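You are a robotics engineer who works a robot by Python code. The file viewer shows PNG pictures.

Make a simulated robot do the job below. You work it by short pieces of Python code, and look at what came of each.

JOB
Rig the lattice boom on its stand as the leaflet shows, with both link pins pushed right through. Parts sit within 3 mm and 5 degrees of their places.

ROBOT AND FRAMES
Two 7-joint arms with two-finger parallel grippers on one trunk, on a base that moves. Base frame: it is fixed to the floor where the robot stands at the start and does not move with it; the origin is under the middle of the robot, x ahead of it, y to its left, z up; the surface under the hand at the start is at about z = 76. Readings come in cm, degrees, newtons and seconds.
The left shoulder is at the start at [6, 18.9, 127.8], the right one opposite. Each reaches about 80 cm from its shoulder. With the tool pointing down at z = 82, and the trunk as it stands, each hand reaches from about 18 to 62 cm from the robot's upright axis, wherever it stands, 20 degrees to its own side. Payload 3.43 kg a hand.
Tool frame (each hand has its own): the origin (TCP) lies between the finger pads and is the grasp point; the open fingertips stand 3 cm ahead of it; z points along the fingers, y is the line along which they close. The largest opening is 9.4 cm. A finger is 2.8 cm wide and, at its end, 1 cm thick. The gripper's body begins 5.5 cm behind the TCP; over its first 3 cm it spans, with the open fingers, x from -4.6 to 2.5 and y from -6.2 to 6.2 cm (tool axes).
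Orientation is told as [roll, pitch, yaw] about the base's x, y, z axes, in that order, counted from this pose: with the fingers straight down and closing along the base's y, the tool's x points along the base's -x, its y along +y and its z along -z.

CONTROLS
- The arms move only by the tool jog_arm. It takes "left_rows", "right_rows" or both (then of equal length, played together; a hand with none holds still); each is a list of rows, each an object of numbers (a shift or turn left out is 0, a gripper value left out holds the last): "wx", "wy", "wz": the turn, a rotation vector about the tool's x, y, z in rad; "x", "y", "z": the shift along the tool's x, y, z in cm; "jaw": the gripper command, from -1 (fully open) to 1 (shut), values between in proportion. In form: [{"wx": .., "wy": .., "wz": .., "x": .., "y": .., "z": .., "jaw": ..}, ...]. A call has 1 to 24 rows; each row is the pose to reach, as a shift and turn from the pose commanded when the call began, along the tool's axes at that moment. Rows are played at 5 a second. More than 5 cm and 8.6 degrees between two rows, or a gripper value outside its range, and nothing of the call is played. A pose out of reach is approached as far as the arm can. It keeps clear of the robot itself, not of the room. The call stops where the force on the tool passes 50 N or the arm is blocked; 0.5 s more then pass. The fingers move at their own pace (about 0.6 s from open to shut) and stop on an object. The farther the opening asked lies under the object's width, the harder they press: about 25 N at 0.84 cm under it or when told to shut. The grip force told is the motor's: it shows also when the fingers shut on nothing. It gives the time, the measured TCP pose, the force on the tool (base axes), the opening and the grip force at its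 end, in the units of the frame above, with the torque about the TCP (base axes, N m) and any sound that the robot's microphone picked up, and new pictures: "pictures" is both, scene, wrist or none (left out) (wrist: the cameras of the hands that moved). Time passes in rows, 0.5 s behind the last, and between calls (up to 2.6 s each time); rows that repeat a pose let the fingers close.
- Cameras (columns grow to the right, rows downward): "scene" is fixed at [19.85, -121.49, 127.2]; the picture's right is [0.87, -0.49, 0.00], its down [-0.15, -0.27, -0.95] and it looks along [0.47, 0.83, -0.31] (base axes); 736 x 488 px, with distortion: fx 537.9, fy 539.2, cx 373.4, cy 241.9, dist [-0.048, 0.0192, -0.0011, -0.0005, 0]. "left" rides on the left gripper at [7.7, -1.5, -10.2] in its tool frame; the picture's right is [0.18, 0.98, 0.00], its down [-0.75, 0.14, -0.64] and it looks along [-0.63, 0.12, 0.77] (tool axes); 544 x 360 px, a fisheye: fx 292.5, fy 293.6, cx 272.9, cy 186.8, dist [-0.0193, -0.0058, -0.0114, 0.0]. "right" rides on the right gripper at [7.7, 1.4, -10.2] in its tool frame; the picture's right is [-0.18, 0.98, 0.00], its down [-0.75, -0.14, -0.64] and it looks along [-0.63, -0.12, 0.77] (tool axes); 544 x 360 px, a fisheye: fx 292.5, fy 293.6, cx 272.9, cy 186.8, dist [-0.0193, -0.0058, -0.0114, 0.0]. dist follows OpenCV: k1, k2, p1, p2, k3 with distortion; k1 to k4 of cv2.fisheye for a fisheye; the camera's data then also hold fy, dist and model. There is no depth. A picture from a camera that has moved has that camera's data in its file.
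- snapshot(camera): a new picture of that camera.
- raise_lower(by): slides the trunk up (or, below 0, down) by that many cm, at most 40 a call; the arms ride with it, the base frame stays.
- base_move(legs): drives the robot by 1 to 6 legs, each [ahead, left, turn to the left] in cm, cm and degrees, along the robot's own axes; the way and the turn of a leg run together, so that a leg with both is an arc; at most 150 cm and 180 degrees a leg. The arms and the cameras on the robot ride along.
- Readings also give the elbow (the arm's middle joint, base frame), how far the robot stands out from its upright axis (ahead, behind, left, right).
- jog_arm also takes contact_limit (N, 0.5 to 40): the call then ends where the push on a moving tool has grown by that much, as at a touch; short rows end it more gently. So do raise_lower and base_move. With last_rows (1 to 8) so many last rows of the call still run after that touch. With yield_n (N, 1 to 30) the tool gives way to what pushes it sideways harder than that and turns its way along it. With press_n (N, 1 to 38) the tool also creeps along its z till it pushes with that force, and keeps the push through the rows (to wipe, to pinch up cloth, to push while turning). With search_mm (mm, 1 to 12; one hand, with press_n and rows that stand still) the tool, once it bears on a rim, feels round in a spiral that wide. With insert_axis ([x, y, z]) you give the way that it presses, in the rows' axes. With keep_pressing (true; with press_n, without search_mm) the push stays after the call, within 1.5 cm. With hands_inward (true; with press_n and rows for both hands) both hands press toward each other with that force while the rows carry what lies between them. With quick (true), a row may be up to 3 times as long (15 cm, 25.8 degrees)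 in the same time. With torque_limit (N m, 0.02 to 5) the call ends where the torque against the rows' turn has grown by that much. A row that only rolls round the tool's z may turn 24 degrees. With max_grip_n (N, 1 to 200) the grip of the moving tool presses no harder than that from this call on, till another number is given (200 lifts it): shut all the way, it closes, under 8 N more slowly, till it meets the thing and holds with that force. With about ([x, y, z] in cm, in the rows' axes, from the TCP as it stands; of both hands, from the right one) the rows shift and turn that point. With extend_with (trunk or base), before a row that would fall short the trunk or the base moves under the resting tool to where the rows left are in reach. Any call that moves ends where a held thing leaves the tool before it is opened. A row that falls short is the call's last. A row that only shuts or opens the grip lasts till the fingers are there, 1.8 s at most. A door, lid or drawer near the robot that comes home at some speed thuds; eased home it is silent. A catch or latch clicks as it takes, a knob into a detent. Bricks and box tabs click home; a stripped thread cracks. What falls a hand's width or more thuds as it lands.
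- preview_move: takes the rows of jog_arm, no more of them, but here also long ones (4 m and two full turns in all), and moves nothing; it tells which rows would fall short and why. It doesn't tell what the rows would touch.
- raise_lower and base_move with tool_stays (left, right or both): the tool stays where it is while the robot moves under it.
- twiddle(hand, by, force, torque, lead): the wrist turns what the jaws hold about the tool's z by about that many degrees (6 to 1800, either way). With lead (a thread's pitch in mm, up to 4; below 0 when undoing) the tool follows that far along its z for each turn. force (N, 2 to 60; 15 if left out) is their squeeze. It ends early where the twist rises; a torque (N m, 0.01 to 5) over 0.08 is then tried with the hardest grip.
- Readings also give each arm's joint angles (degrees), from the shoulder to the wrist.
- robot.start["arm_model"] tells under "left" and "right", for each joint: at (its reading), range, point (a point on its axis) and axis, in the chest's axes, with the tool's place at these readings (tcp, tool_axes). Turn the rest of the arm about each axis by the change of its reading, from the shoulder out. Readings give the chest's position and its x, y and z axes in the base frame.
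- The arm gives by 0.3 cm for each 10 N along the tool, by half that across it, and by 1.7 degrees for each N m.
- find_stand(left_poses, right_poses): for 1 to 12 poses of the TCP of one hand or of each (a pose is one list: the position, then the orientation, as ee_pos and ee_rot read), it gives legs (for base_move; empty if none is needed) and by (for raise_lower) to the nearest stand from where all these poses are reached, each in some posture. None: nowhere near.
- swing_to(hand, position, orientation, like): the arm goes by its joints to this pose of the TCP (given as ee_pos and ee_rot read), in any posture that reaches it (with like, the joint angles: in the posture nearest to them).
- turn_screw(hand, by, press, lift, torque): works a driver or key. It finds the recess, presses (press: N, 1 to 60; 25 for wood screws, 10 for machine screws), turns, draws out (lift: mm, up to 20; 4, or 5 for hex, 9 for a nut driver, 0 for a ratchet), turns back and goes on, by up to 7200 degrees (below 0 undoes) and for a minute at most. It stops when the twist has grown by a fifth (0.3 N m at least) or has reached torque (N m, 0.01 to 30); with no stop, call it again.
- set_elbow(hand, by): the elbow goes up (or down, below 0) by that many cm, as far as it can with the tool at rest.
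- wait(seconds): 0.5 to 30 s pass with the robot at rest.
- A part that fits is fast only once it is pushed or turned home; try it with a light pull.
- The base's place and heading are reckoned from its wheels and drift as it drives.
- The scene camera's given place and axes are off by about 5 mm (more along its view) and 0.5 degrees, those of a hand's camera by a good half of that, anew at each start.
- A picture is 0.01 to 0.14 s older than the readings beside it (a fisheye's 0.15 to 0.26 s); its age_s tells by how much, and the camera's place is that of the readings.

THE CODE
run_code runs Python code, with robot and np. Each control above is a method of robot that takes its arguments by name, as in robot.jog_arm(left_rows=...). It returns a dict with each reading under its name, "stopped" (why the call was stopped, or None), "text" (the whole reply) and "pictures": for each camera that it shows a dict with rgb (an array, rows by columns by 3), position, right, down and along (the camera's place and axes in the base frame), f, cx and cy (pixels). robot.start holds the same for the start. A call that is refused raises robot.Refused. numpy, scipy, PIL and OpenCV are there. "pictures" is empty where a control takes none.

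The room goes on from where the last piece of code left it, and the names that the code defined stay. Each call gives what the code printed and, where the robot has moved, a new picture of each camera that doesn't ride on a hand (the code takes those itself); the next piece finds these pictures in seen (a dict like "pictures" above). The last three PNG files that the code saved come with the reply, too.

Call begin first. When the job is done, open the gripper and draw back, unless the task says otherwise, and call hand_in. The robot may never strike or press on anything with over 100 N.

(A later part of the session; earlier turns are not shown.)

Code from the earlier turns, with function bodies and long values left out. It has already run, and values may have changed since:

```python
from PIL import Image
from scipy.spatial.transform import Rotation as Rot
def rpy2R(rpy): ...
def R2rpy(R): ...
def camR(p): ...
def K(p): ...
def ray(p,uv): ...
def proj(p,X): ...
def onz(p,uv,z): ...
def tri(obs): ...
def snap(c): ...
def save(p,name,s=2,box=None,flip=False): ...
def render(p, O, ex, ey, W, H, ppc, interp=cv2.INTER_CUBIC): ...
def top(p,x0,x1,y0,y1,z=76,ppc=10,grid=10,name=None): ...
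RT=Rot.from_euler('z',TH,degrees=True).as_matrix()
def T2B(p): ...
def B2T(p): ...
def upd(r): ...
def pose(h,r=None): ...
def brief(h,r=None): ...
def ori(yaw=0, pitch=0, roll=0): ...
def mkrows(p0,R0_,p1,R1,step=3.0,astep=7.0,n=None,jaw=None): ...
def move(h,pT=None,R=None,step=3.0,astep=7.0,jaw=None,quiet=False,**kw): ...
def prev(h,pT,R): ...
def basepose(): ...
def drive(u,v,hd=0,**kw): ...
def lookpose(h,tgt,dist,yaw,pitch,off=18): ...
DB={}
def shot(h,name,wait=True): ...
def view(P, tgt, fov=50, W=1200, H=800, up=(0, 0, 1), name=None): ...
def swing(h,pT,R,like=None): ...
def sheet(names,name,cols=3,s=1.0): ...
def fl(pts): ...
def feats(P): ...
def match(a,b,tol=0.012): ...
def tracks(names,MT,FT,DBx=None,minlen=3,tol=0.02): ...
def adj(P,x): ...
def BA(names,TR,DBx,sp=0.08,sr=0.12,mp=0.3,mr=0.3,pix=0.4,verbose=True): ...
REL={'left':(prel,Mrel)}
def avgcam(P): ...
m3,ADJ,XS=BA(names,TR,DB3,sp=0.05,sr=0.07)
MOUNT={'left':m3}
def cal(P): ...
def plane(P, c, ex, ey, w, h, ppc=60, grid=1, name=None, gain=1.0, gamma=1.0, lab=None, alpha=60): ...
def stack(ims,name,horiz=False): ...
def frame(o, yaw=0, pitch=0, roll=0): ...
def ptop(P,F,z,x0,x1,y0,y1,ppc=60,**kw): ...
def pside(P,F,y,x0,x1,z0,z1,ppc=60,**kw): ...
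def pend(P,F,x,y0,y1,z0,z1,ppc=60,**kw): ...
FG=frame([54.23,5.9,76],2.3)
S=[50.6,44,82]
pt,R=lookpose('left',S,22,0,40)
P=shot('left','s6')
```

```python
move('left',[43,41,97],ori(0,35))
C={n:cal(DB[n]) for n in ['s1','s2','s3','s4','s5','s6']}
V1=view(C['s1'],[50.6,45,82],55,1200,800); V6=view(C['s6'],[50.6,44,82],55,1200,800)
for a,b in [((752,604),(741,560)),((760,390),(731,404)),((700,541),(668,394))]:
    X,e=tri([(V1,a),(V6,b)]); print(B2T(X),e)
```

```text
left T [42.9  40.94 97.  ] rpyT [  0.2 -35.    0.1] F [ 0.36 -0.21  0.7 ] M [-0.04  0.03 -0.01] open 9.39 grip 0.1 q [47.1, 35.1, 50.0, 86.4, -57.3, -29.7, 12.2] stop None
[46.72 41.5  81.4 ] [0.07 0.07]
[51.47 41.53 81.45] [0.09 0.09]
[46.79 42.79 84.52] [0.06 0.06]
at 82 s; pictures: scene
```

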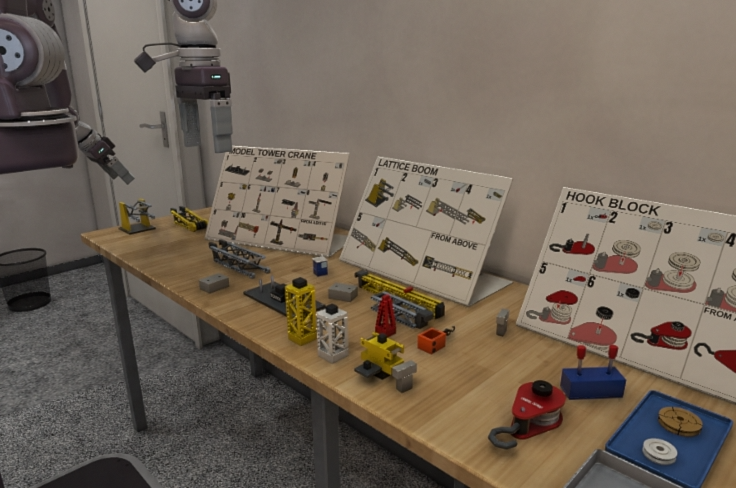

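```python
FS=frame([49.5,43.1,84.6],0)
ims=[ptop(C[n],FS,0.36,-7,3,-3.6,3.6,ppc=70,gamma=0.7,grid=1) for n in ['s1','s2','s3','s4']]
stack([stack(ims[:2],'a.png',True),stack(ims[2:],'a.png',True)],'a.png')
ims=[pside(C[n],FS,-2.8,-5,3,-4.5,1,ppc=85,gamma=0.7,grid=1) for n in ['s6','s5']]+[pside(C[n],FS,2.0,-5,3,-4.5,1,ppc=85,gamma=0.7,grid=1) for n in ['s6','s5']]
stack([stack(ims[:2],'b.png',True),stack(ims[2:],'b.png',True)],'b.png')
```

```text
at 82 s; pictures: a.png, b.png
```

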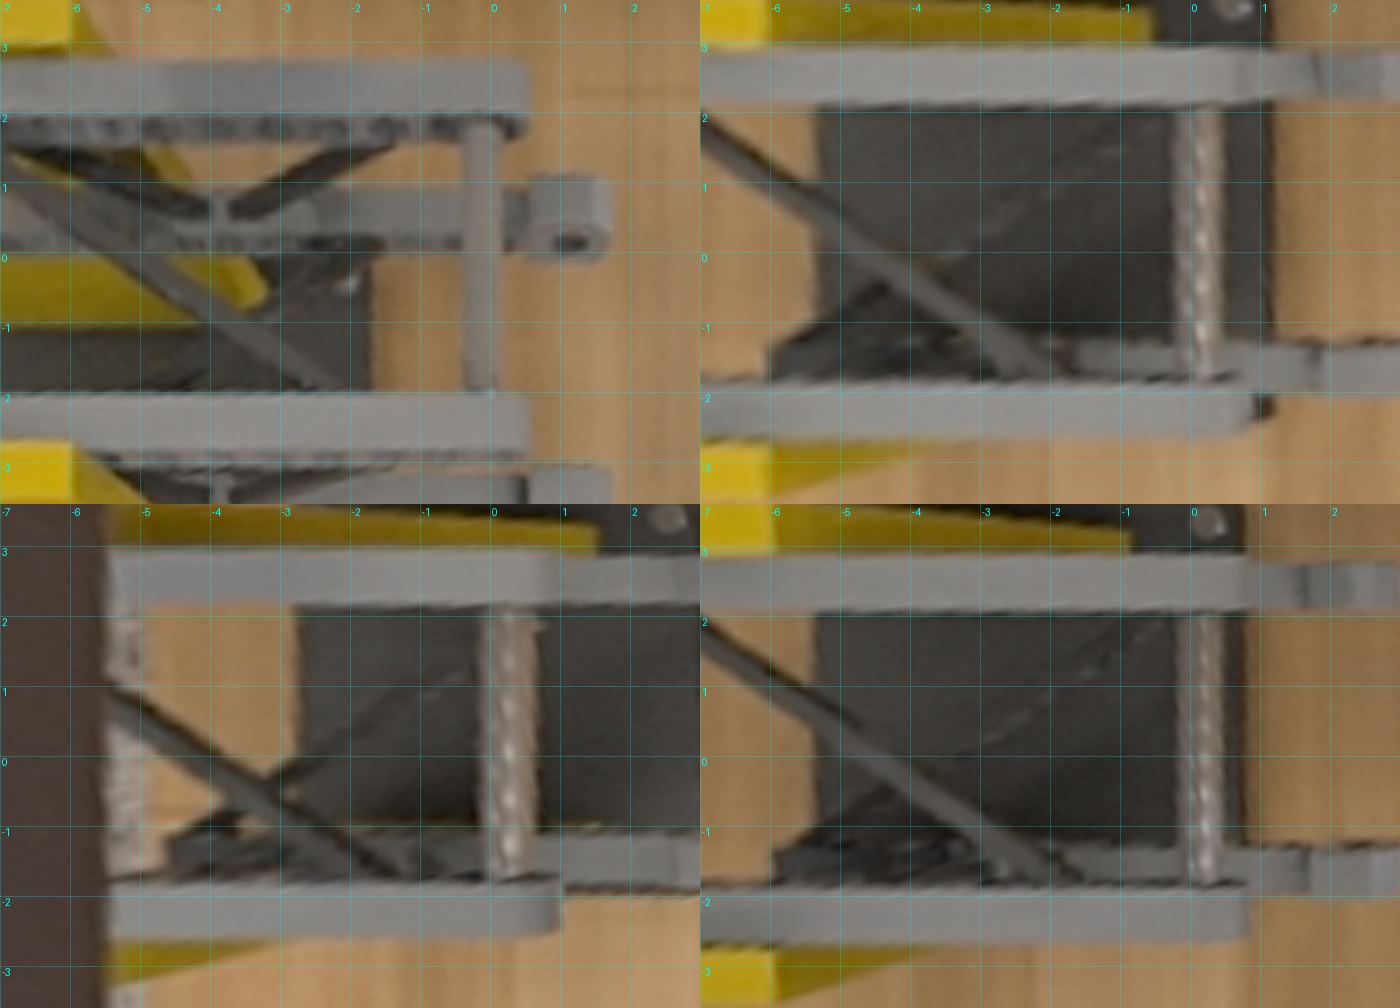

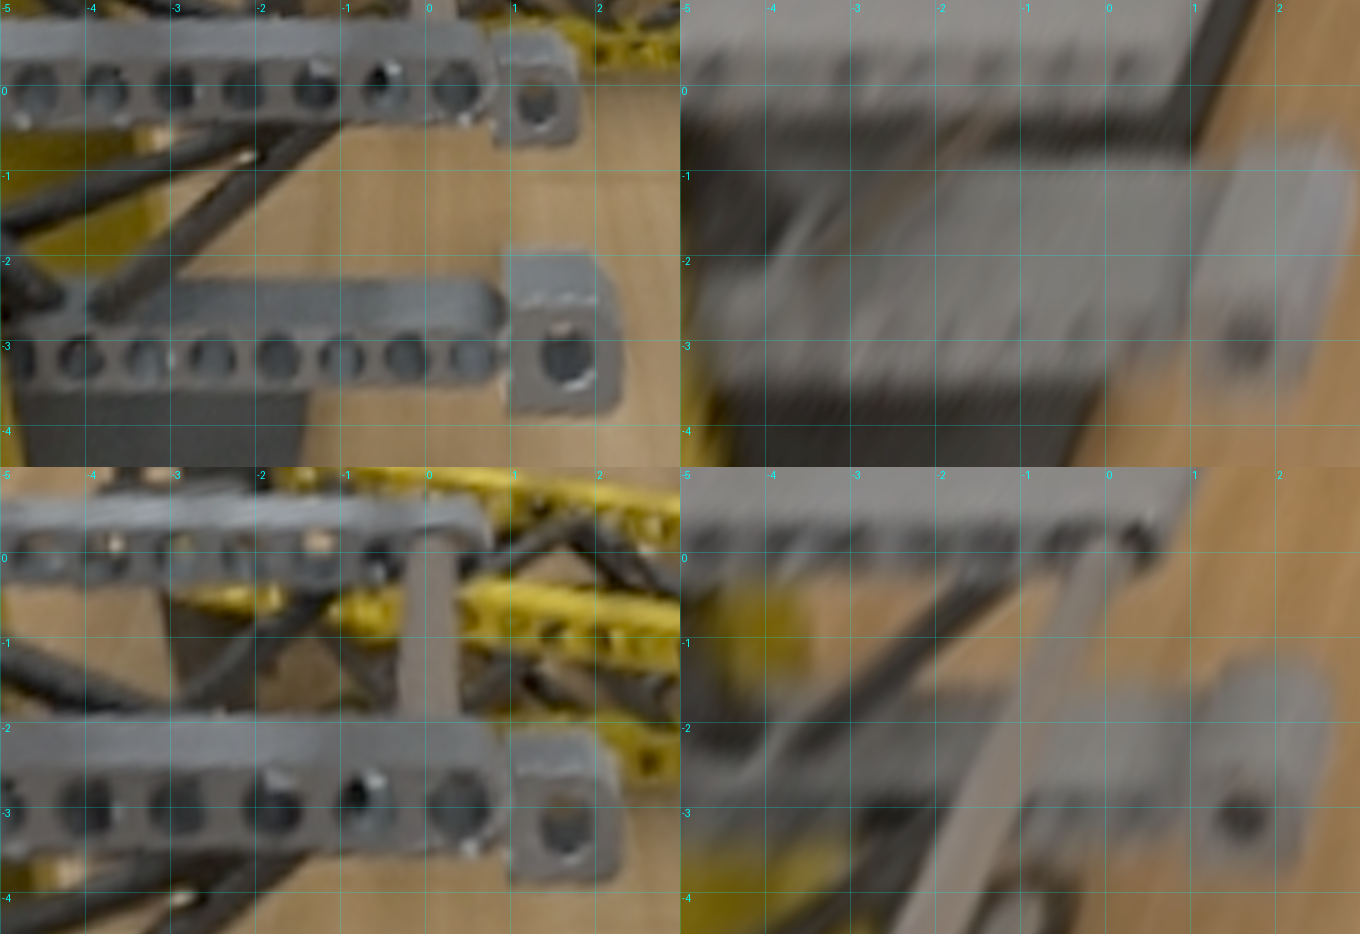

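```python
FS=frame([49.65,43.1,84.6],0.1)
swing('left',[48,25,103],ori(30,0),[15,40,30,80,0,30,15])
o,R=FG; g=o+R@np.array([6.3,0,3.4]); print(g)
move('left',[g[0],g[1],98],ori(92.3,0),astep=8)
move('left',[g[0],g[1],86],ori(92.3,0))
P=shot('left','g6'); ptop(cal(P),FG,4.2,-3,16,-6,6,ppc=70,gamma=0.7,name='a.png'); print(B2T(cal(P)['tcpavg']))
```

```text
left T [ 47.96  25.   102.92] rpyT [ 0.   0.2 30. ] F [ 0.11 -0.34  0.4 ] M [-0.02  0.01  0.03] open 9.39 grip 0.1 q [11.8, 34.2, 31.5, 87.9, 0.1, 26.5, 18.2] stop None
[54.48 -0.39 79.4 ]
left T [54.61 -0.52 98.1 ] rpyT [-0.2 -0.3 92.3] F [ 0.99  0.55 -0.6 ] M [0.   0.01 0.01] open 9.39 grip 0.1 q [-20.9, 56.8, 22.1, 63.6, -0.5, 37.4, 113.5] stop None
left T [54.44 -0.34 85.87] rpyT [-0.2  0.  92.2] F [-0.22 -0.77  0.5 ] M [0.01 0.03 0.05] open 9.39 grip 0.1 q [-20.7, 78.7, 19.5, 48.5, -0.1, 33.1, 112.9] stop None
[54.43 -0.34 85.85]
at 90 s; pictures: scene, a.png
```

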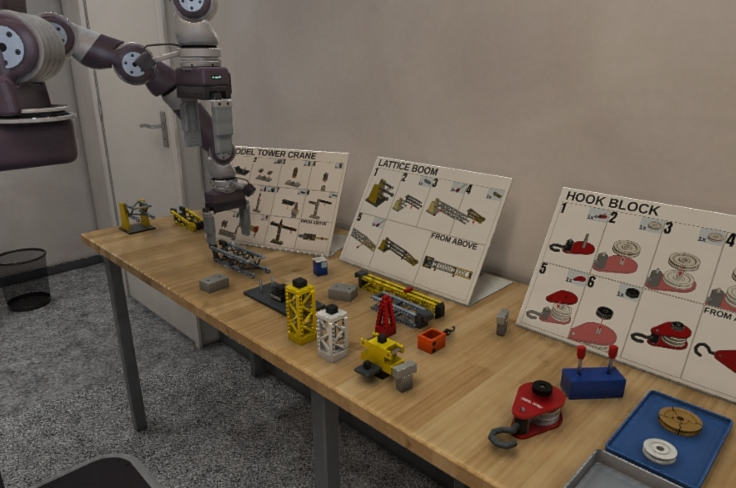

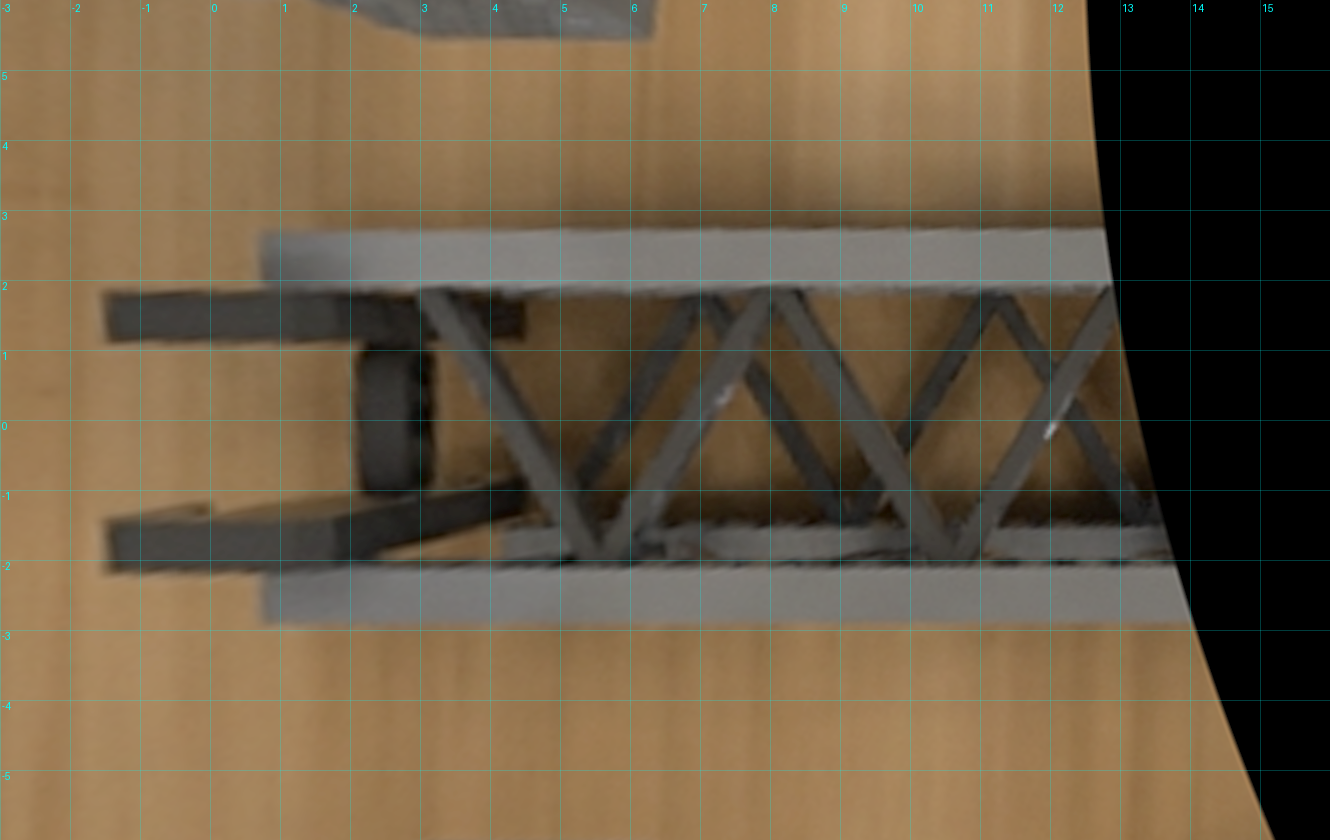

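```python
def grip(h,j,**kw):
    r=upd(robot.jog_arm(**{h+'_rows':[dict(jaw=float(j))]*3},**kw)); brief(h); return r
def jawfor(w): return 1-2*w/9.4
move('left',[g[0]-0.08,g[1],79.45],ori(92.3,0),step=1.5,contact_limit=6)
grip('left',jawfor(6.6))
P=shot('left','g7')
grip('left',1,max_grip_n=25)
P=shot('left','g8'); save(P,'a.png',2.5,flip=True)
```

```text
left T [54.45 -0.16 79.66] rpyT [ 0.3  0.2 92.2] F [ 0.6  -0.07  0.  ] M [0.01 0.01 0.03] open 9.39 grip 0.1 q [-20.4, 95.5, 12.7, 35.7, 0.6, 36.3, 112.0] stop None
left T [54.46 -0.17 79.66] rpyT [ 0.4  0.2 92.2] F [-0.15 -0.16 -0.1 ] M [0.04 0.01 0.01] open 6.57 grip 0.0 q [-20.4, 95.7, 12.5, 35.5, 0.5, 36.5, 112.1] stop None
left T [54.47 -0.18 79.67] rpyT [ 0.5  0.  92.1] F [ 0.37 -0.52  0.2 ] M [-0.    0.02 -0.02] open 5.93 grip 25.1 q [-20.4, 95.9, 12.3, 35.4, 0.6, 36.9, 112.0] stop None
at 96 s; pictures: scene, a.png
```

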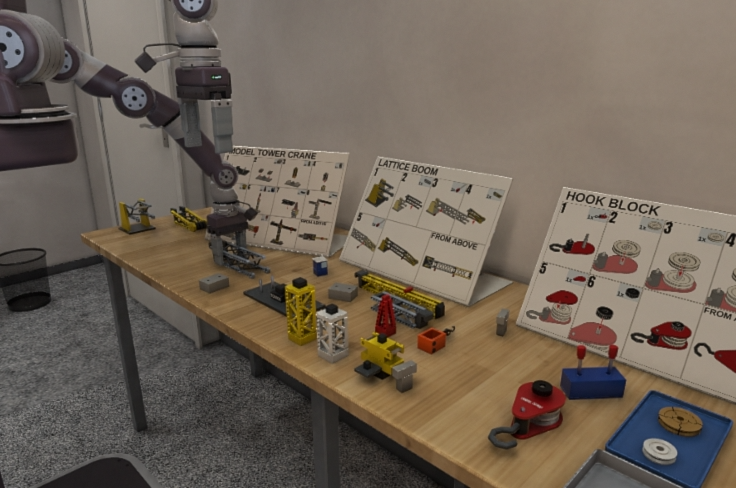

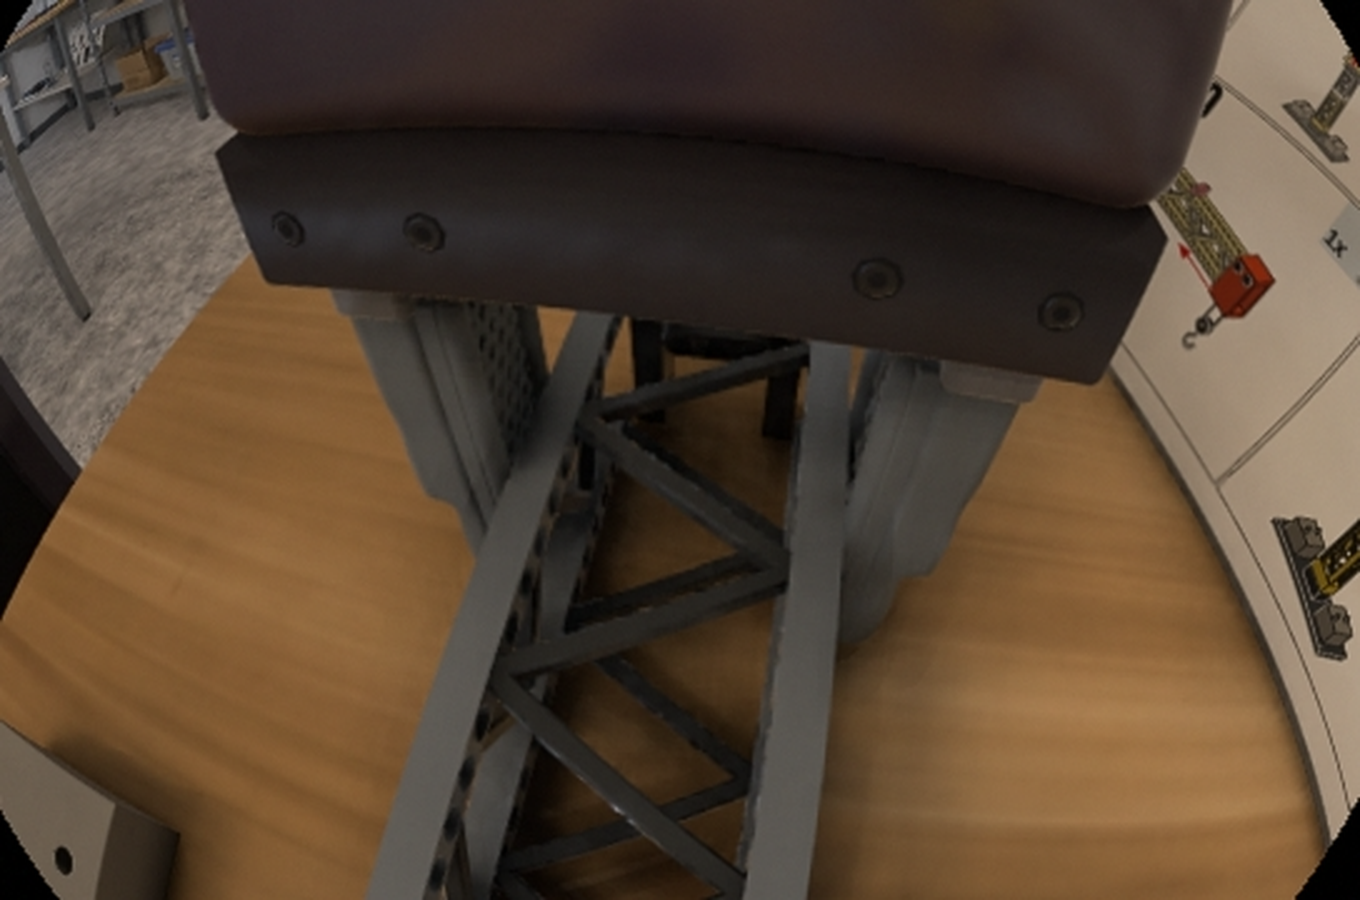

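```python
stack([ptop(cal(DB[n]),FG,4.2,2,13,-5,5,ppc=65,gamma=0.6) for n in ['g7','g8']],'a.png',True)
a=DB['g7']['rgb'];b=DB['g8']['rgb']
stack([Image.fromarray(x[0:260,130:430]).rotate(180).resize((750,650),Image.LANCZOS).point(lambda v:255*(v/255)**0.6) for x in (a,b)],'b.png',True)
```

```text
at 96 s; pictures: a.png, b.png
```

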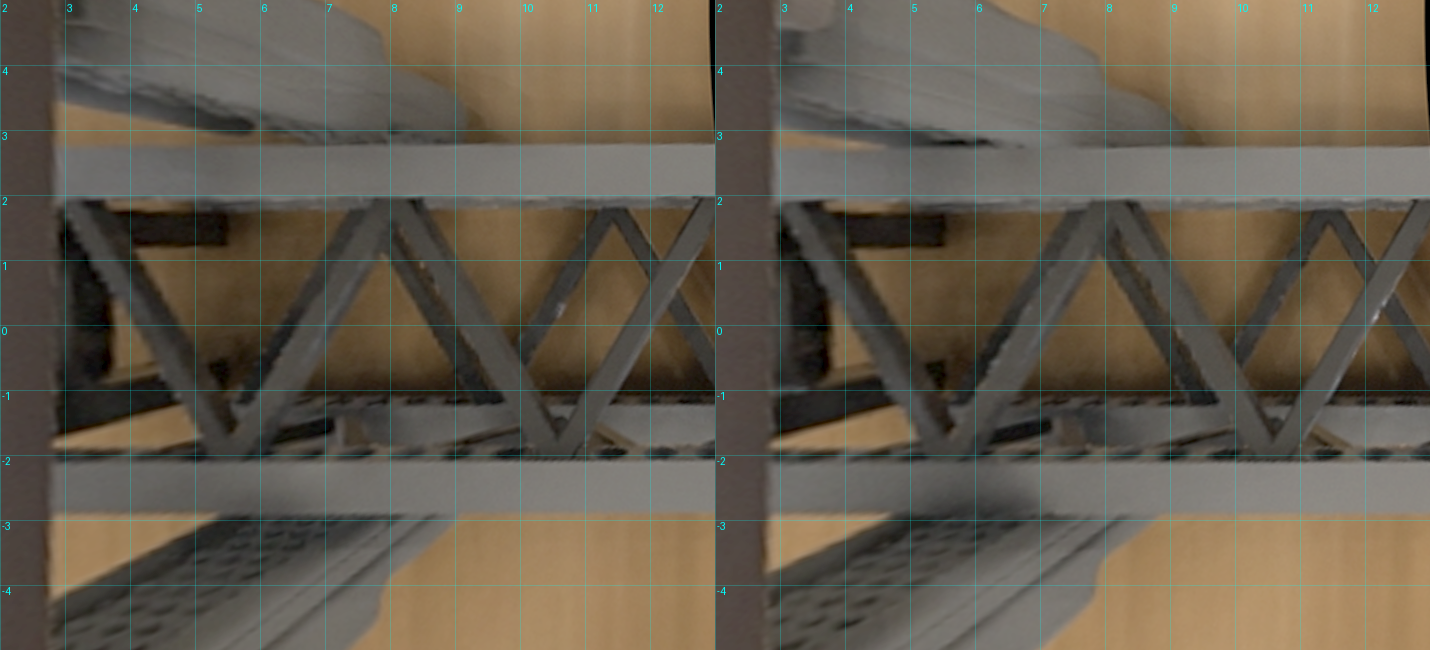

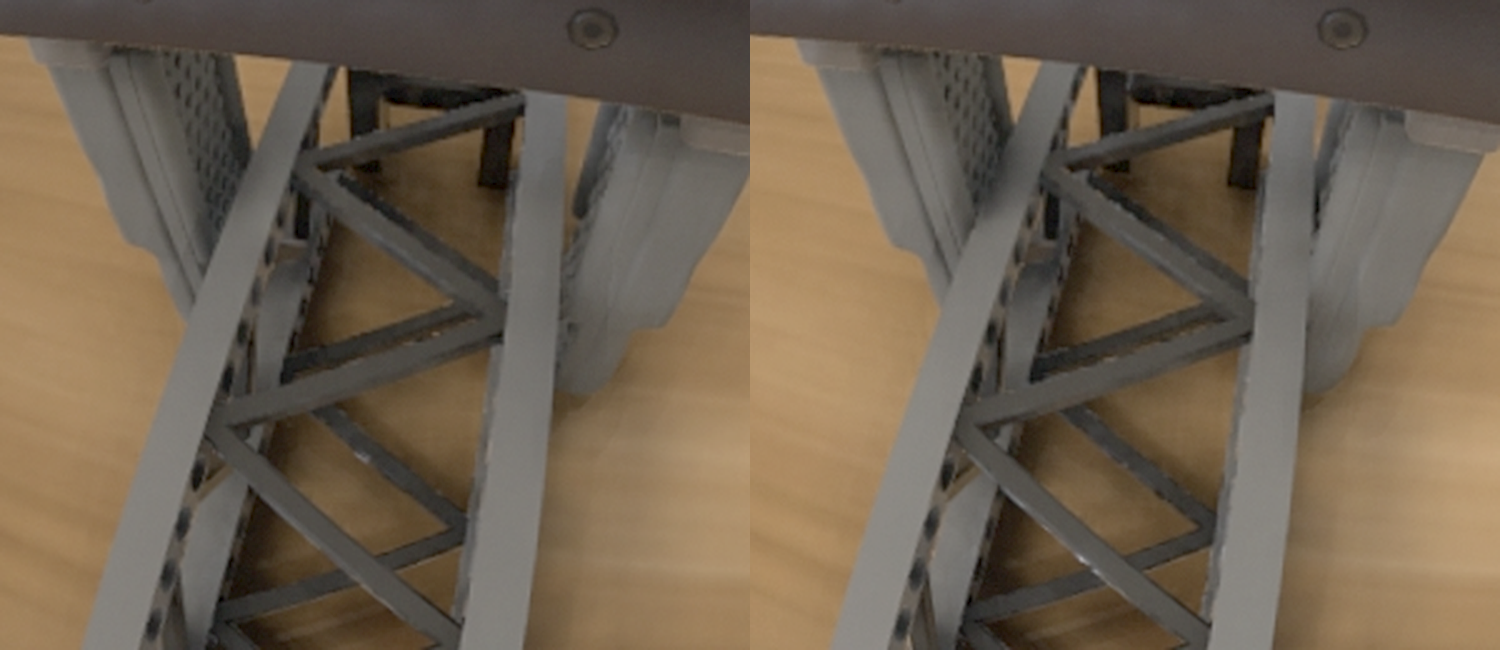

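```python
def rel(P,F):
    # part frame in the (calibrated) camera frame
    o,R=F; C=camR(P); return C.T@(T2B(o)-P['position']),C.T@RT@R
def unrel(P,Q):
    C=camR(P); return B2T(P['position']+C@Q[0]),RT.T@C@Q[1]
def fdesc(F):
    Rb=np.array([[0,1,0],[-1,0,0],[0,0,1.]]); return np.r_[F[0],Rot.from_matrix(Rb.T@F[1]).as_euler('ZYX',degrees=True)]
def sub(F,d): return F[0]+F[1]@np.array(d,float),F[1]
HG=rel(cal(DB['g8']),sub(FG,[-0.2,-0.07,3.85]))
move('left',[g[0]-0.08,g[1],82],ori(92.3,0),step=1.0)
move('left',[g[0]-2,g[1],94],ori(90,0),step=2.5)
upd(robot.wait(seconds=1.5)); brief('left')
P=shot('left','g9'); F=unrel(cal(P),HG); print(fdesc(F))
P8=cal(DB['g8'])
stack([ptop(P8,unrel(P8,HG),0.36,2,13,-5,5,ppc=65,gamma=0.6),ptop(cal(P),F,0.36,2,13,-5,5,ppc=65,gamma=0.6)],'a.png',True)
```

```text
left T [54.24 -0.61 81.83] rpyT [-0.3  0.  92.7] F [ 0.08  0.29 -0.8 ] M [0.02 0.03 0.  ] open 5.93 grip 24.8 q [-20.9, 88.0, 16.4, 41.5, -0.1, 33.7, 113.7] stop None
left T [52.69 -0.31 94.26] rpyT [ 0.   0.1 90. ] F [ 0.74  0.41 -0.4 ] M [-0.01  0.    0.01] open 5.93 grip 25.1 q [-21.3, 58.7, 25.5, 64.1, 0.2, 31.5, 111.1] stop None
left T [52.72 -0.32 94.23] rpyT [ 0.   0.1 90. ] F [-0.29 -0.64 -0.2 ] M [-0.01 -0.01  0.03] open 5.93 grip 25.1 q [-21.3, 58.8, 25.5, 64.1, 0.2, 31.5, 111.1] stop None
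[52.59  5.94 94.46  0.16  0.04  0.49]
at 100 s; pictures: scene, a.png
```

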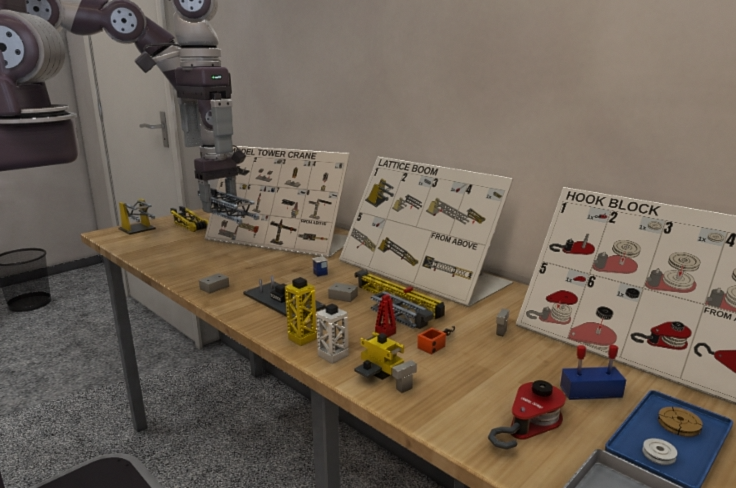

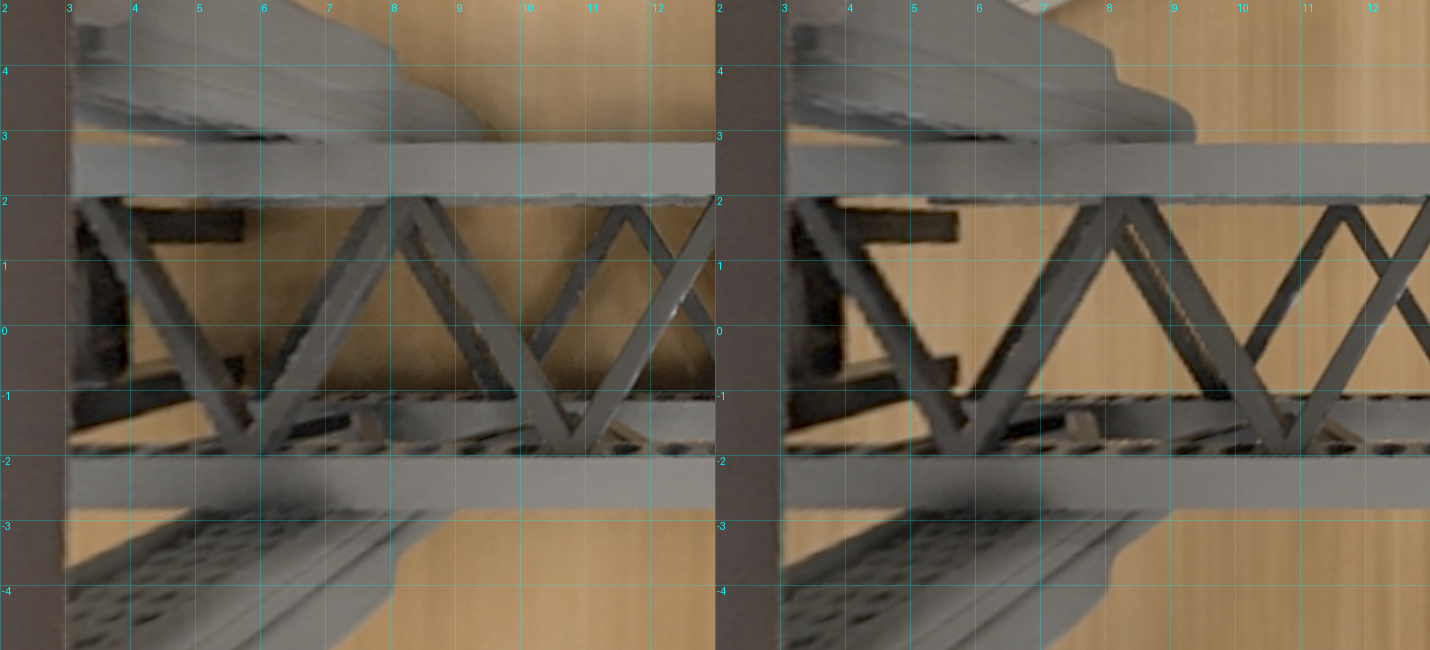

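```python
def camfromtool(h,p,R):
    pr,Mr=REL[h]; Q=dict(position=p+R@pr); Q['right'],Q['down'],Q['along']=(R@Mr).T
    return adj(Q,MOUNT[h])
def toolfor(h,Hrel,F):
    # tool pose (table pos, base R) that puts the held frame at F
    Q=camfromtool(h,np.zeros(3),np.eye(3)); C=camR(Q); o=Q['position']+C@Hrel[0]; Rp=C@Hrel[1]
    R=RT@F[1]@Rp.T; return B2T(T2B(F[0])-R@o),R
def held(h,Hrel):
    p,R=pose(h); return unrel(camfromtool(h,p,R),Hrel)
def inF(F,G):
    return np.r_[F[1].T@(G[0]-F[0]),Rot.from_matrix(F[1].T@G[1]).as_euler('ZYX',degrees=True)]
def off(F,d,yaw=0,pitch=0,roll=0): return F[0]+F[1]@np.array(d,float),F[1]@Rot.from_euler('ZYX',[yaw,pitch,roll],degrees=True).as_matrix()
def put(h,Hrel,F,ref=None,**kw):
    p,R=toolfor(h,Hrel,F); r=move(h,p,R,**kw); print('   held',inF(ref,held(h,Hrel)) if ref else fdesc(held(h,Hrel))); return r
move('left',[50,15,95],ori(90,0))
put('left',HG,off(FS,[4,0,8]),FS)
P=shot('left','h1'); Pc=cal(P); print(inF(FS,unrel(Pc,HG)))
save(P,'a.png',2.5,flip=True)
ptop(Pc,FS,0.36,-7,5,-4,4,ppc=90,gamma=0.7,name='b.png')
```

```text
left T [49.76 15.   94.78] rpyT [ 0.   0.1 90. ] F [-1.11  0.11 -0.3 ] M [-0.02 -0.    0.01] open 5.93 grip 24.7 q [-2.5, 47.5, 33.7, 77.7, 0.3, 21.0, 92.1] stop None
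left T [49.81 33.06 92.25] rpyT [ 0.4  0.  90.1] F [ 0.33  1.15 -0.5 ] M [ 0.02  0.   -0.04] open 5.93 grip 25.2 q [21.5, 56.8, 29.8, 68.3, -0.3, 25.6, 68.7] stop None
   held [3.76 0.1  7.9  0.16 0.1  0.1 ]
[3.83 0.06 7.95 0.13 0.11 0.04]
at 106 s; pictures: scene, a.png, b.png
```

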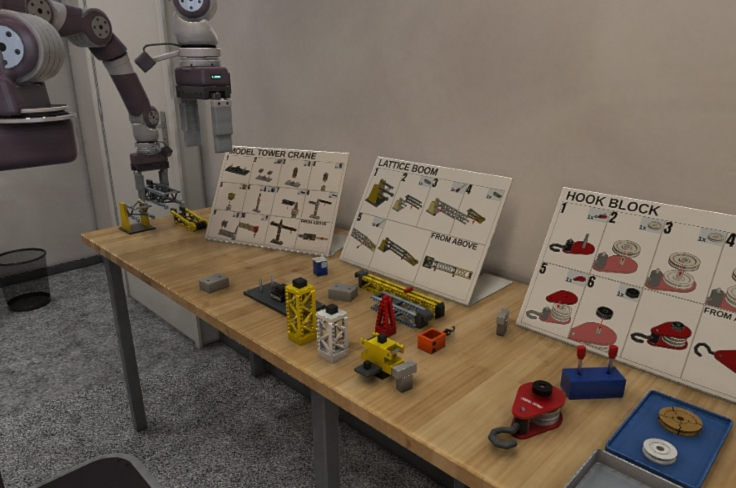

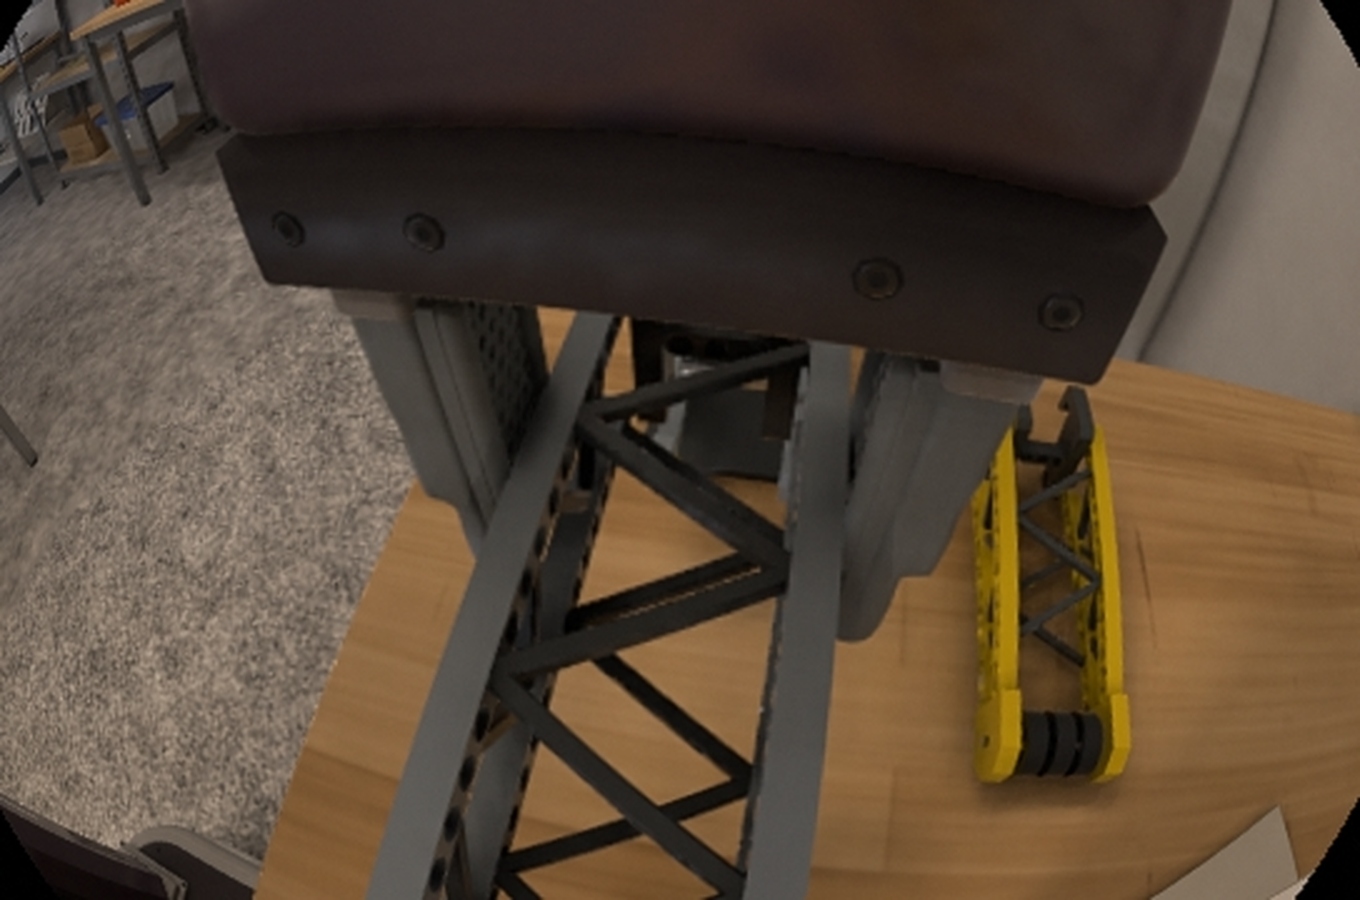

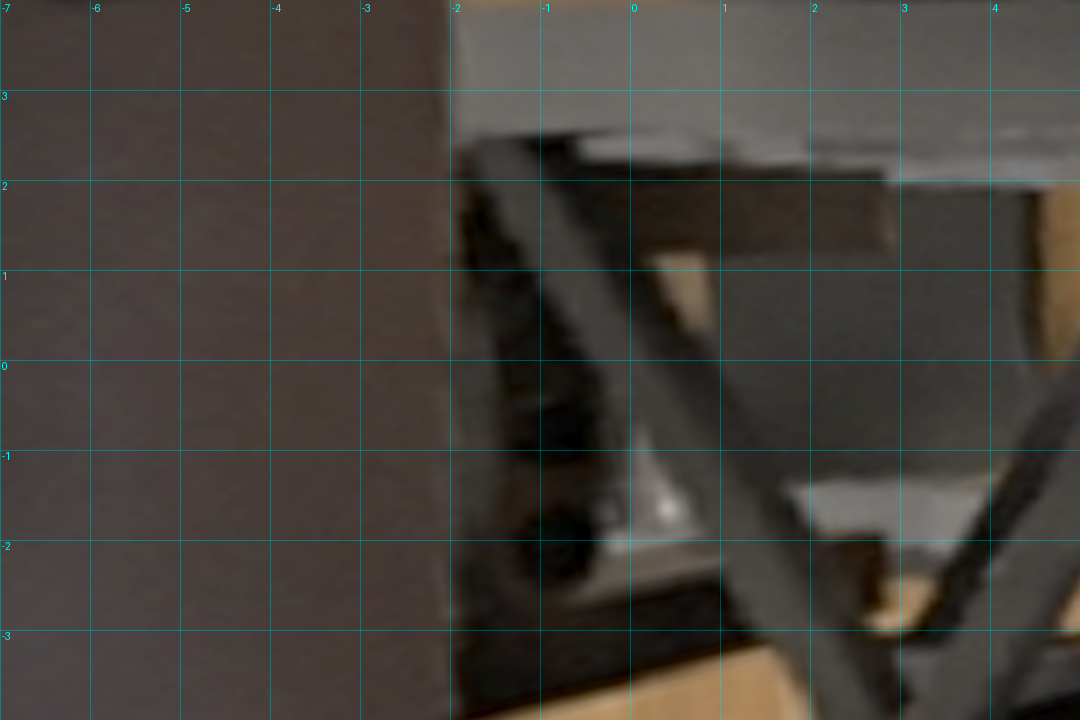

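```python
put('left',HG,off(FS,[0.3,0,6.0]),FS,step=1.5)
P=shot('left','h2'); Pc=cal(P); print(inF(FS,unrel(Pc,HG)))
stack([ptop(Pc,FS,0.36,-3,6,-4,4,ppc=80,gamma=0.6,grid=0.5,alpha=40),ptop(Pc,FS,-2.55,-5,4,-4,4,ppc=80,gamma=0.6,grid=0.5,alpha=40)],'b.png',True)
save(P,'a.png',5,box=(170,100,350,250),flip=True)
```

```text
left T [49.66 36.43 90.26] rpyT [ 0.7  0.2 89.6] F [ 0.06 -0.85  0.  ] M [-0.01 -0.01  0.  ] open 5.93 grip 25.2 q [25.6, 62.7, 27.5, 62.8, -0.3, 27.7, 64.1] stop None
   held [ 0.38  0.01  5.89 -0.34 -0.1  -0.2 ]
[ 0.44 -0.02  5.93 -0.43 -0.08 -0.23]
at 107 s; pictures: scene, b.png, a.png
```

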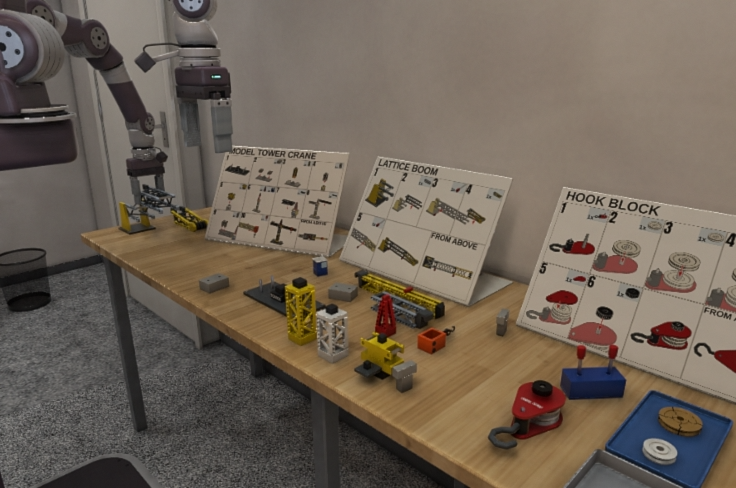

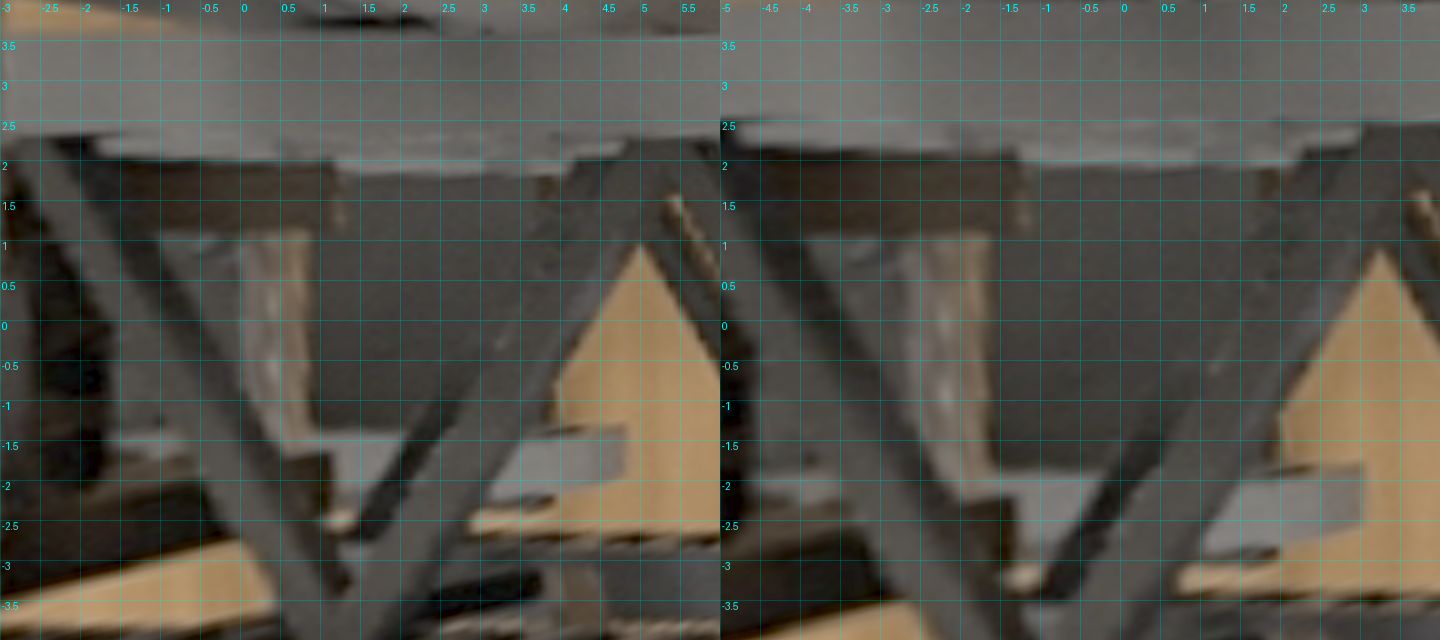

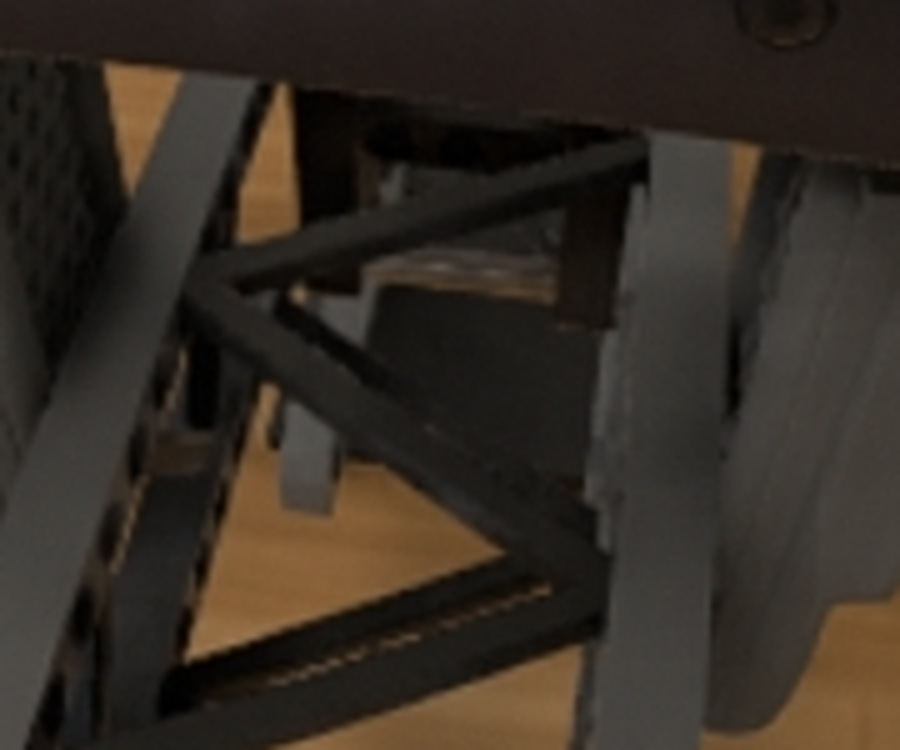

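```python
def chk(name,Hrel,Fs,z=-2.55,fn='b.png'):
    P=shot('left',name); Pc=cal(P); Fh=unrel(Pc,Hrel); print('held in ref',inF(Fs,Fh)); brief('left')
    stack([ptop(Pc,Fs,z,-3,5,-3.5,3.5,ppc=90,gamma=0.55,grid=0.5,alpha=40),Image.fromarray(P['rgb']).crop((175,115,355,250)).resize((840,630),Image.LANCZOS).rotate(180).point(lambda v:255*(v/255)**0.6)],fn,True)
    return Pc
put('left',HG,off(FS,[0.08,-0.03,2.0],pitch=-2.5),FS,step=0.7,contact_limit=3)
Pc=chk('h3',HG,FS)
```

```text
left T [49.73 36.58 86.86] rpyT [ 0.3  2.5 89.8] F [ 0.65  0.44 -0.5 ] M [0.02 0.   0.  ] open 5.93 grip 25.2 q [26.7, 70.4, 25.7, 56.9, 4.4, 28.4, 59.2] stop None
   held [ 0.23  0.06  2.24 -0.14 -2.4   0.19]
held in ref [ 0.28 -0.01  2.25 -0.11 -2.36  0.17]
left T [49.72 36.57 86.88] rpyT [ 0.3  2.5 89.8] F [ 0.06  0.92 -0.9 ] M [0.02 0.03 0.  ] open 5.93 grip 24.9 q [26.7, 70.3, 25.7, 57.0, 4.4, 28.4, 59.2] stop None
at 110 s; pictures: scene, b.png
```

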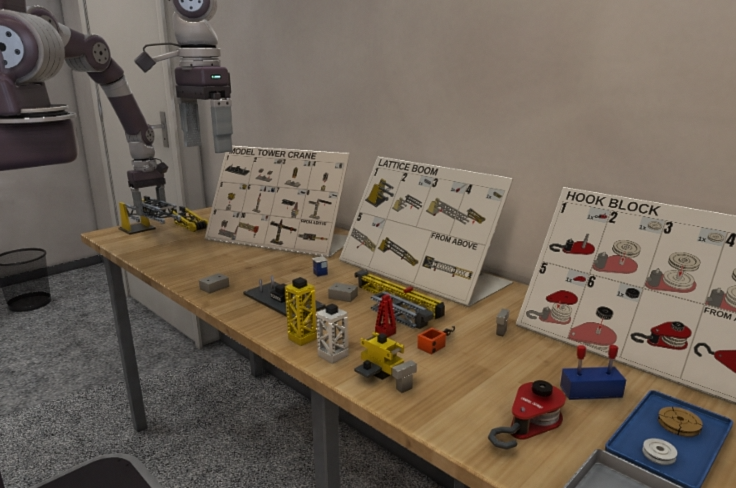

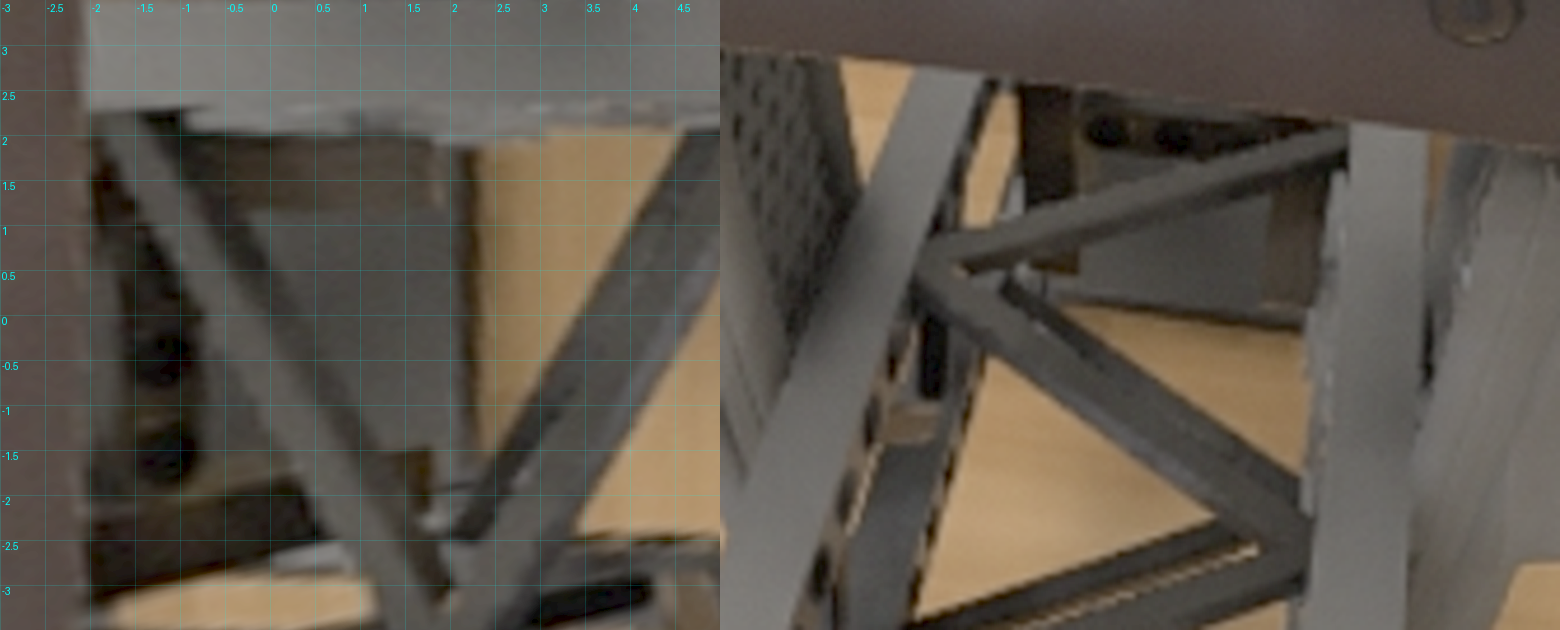

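```python
def nudge(h,dT=(0,0,0),rotT=(0,0,0),about=None,step=0.3,astep=1.0,n=None,quiet=False,jaw=None,**kw):
    # shift (table axes), turn (rotvec, degrees, table axes) about a table point
    p0,Rc=pose(h); dR=Rot.from_rotvec(np.radians(T2B(rotT))).as_matrix()
    c=p0 if about is None else T2B(about)
    p1=c+dR@(p0-c)+T2B(dT)
    rows=mkrows(p0,Rc,p1,dR@Rc,step,astep,n=n,jaw=jaw); assert len(rows)<=24
    r=upd(robot.jog_arm(**{h+'_rows':rows},**kw))
    if not quiet: brief(h)
    return r
nudge('left',FS[1]@np.array([-0.15,-0.05,-0.75]),step=0.2,contact_limit=3); print(inF(FS,held('left',HG)))
Pc=chk('h4',HG,FS)
```

```text
left T [49.53 36.74 85.97] rpyT [ 0.3  2.5 89.9] F [ 0.3   0.33 -0.9 ] M [ 0.    0.   -0.01] open 5.93 grip 25.8 q [27.0, 71.8, 25.4, 55.9, 4.4, 28.3, 58.9] stop None
[ 0.07 -0.15  1.35 -0.04 -2.4   0.19]
held in ref [ 0.13 -0.08  1.4  -0.07 -2.39  0.19]
left T [49.57 36.7  85.97] rpyT [ 0.3  2.5 89.8] F [-0.31  0.72 -0.3 ] M [-0.01 -0.02  0.01] open 5.93 grip 25.4 q [26.9, 71.9, 25.4, 55.8, 4.4, 28.3, 59.0] stop None
at 111 s; pictures: scene, b.png
```

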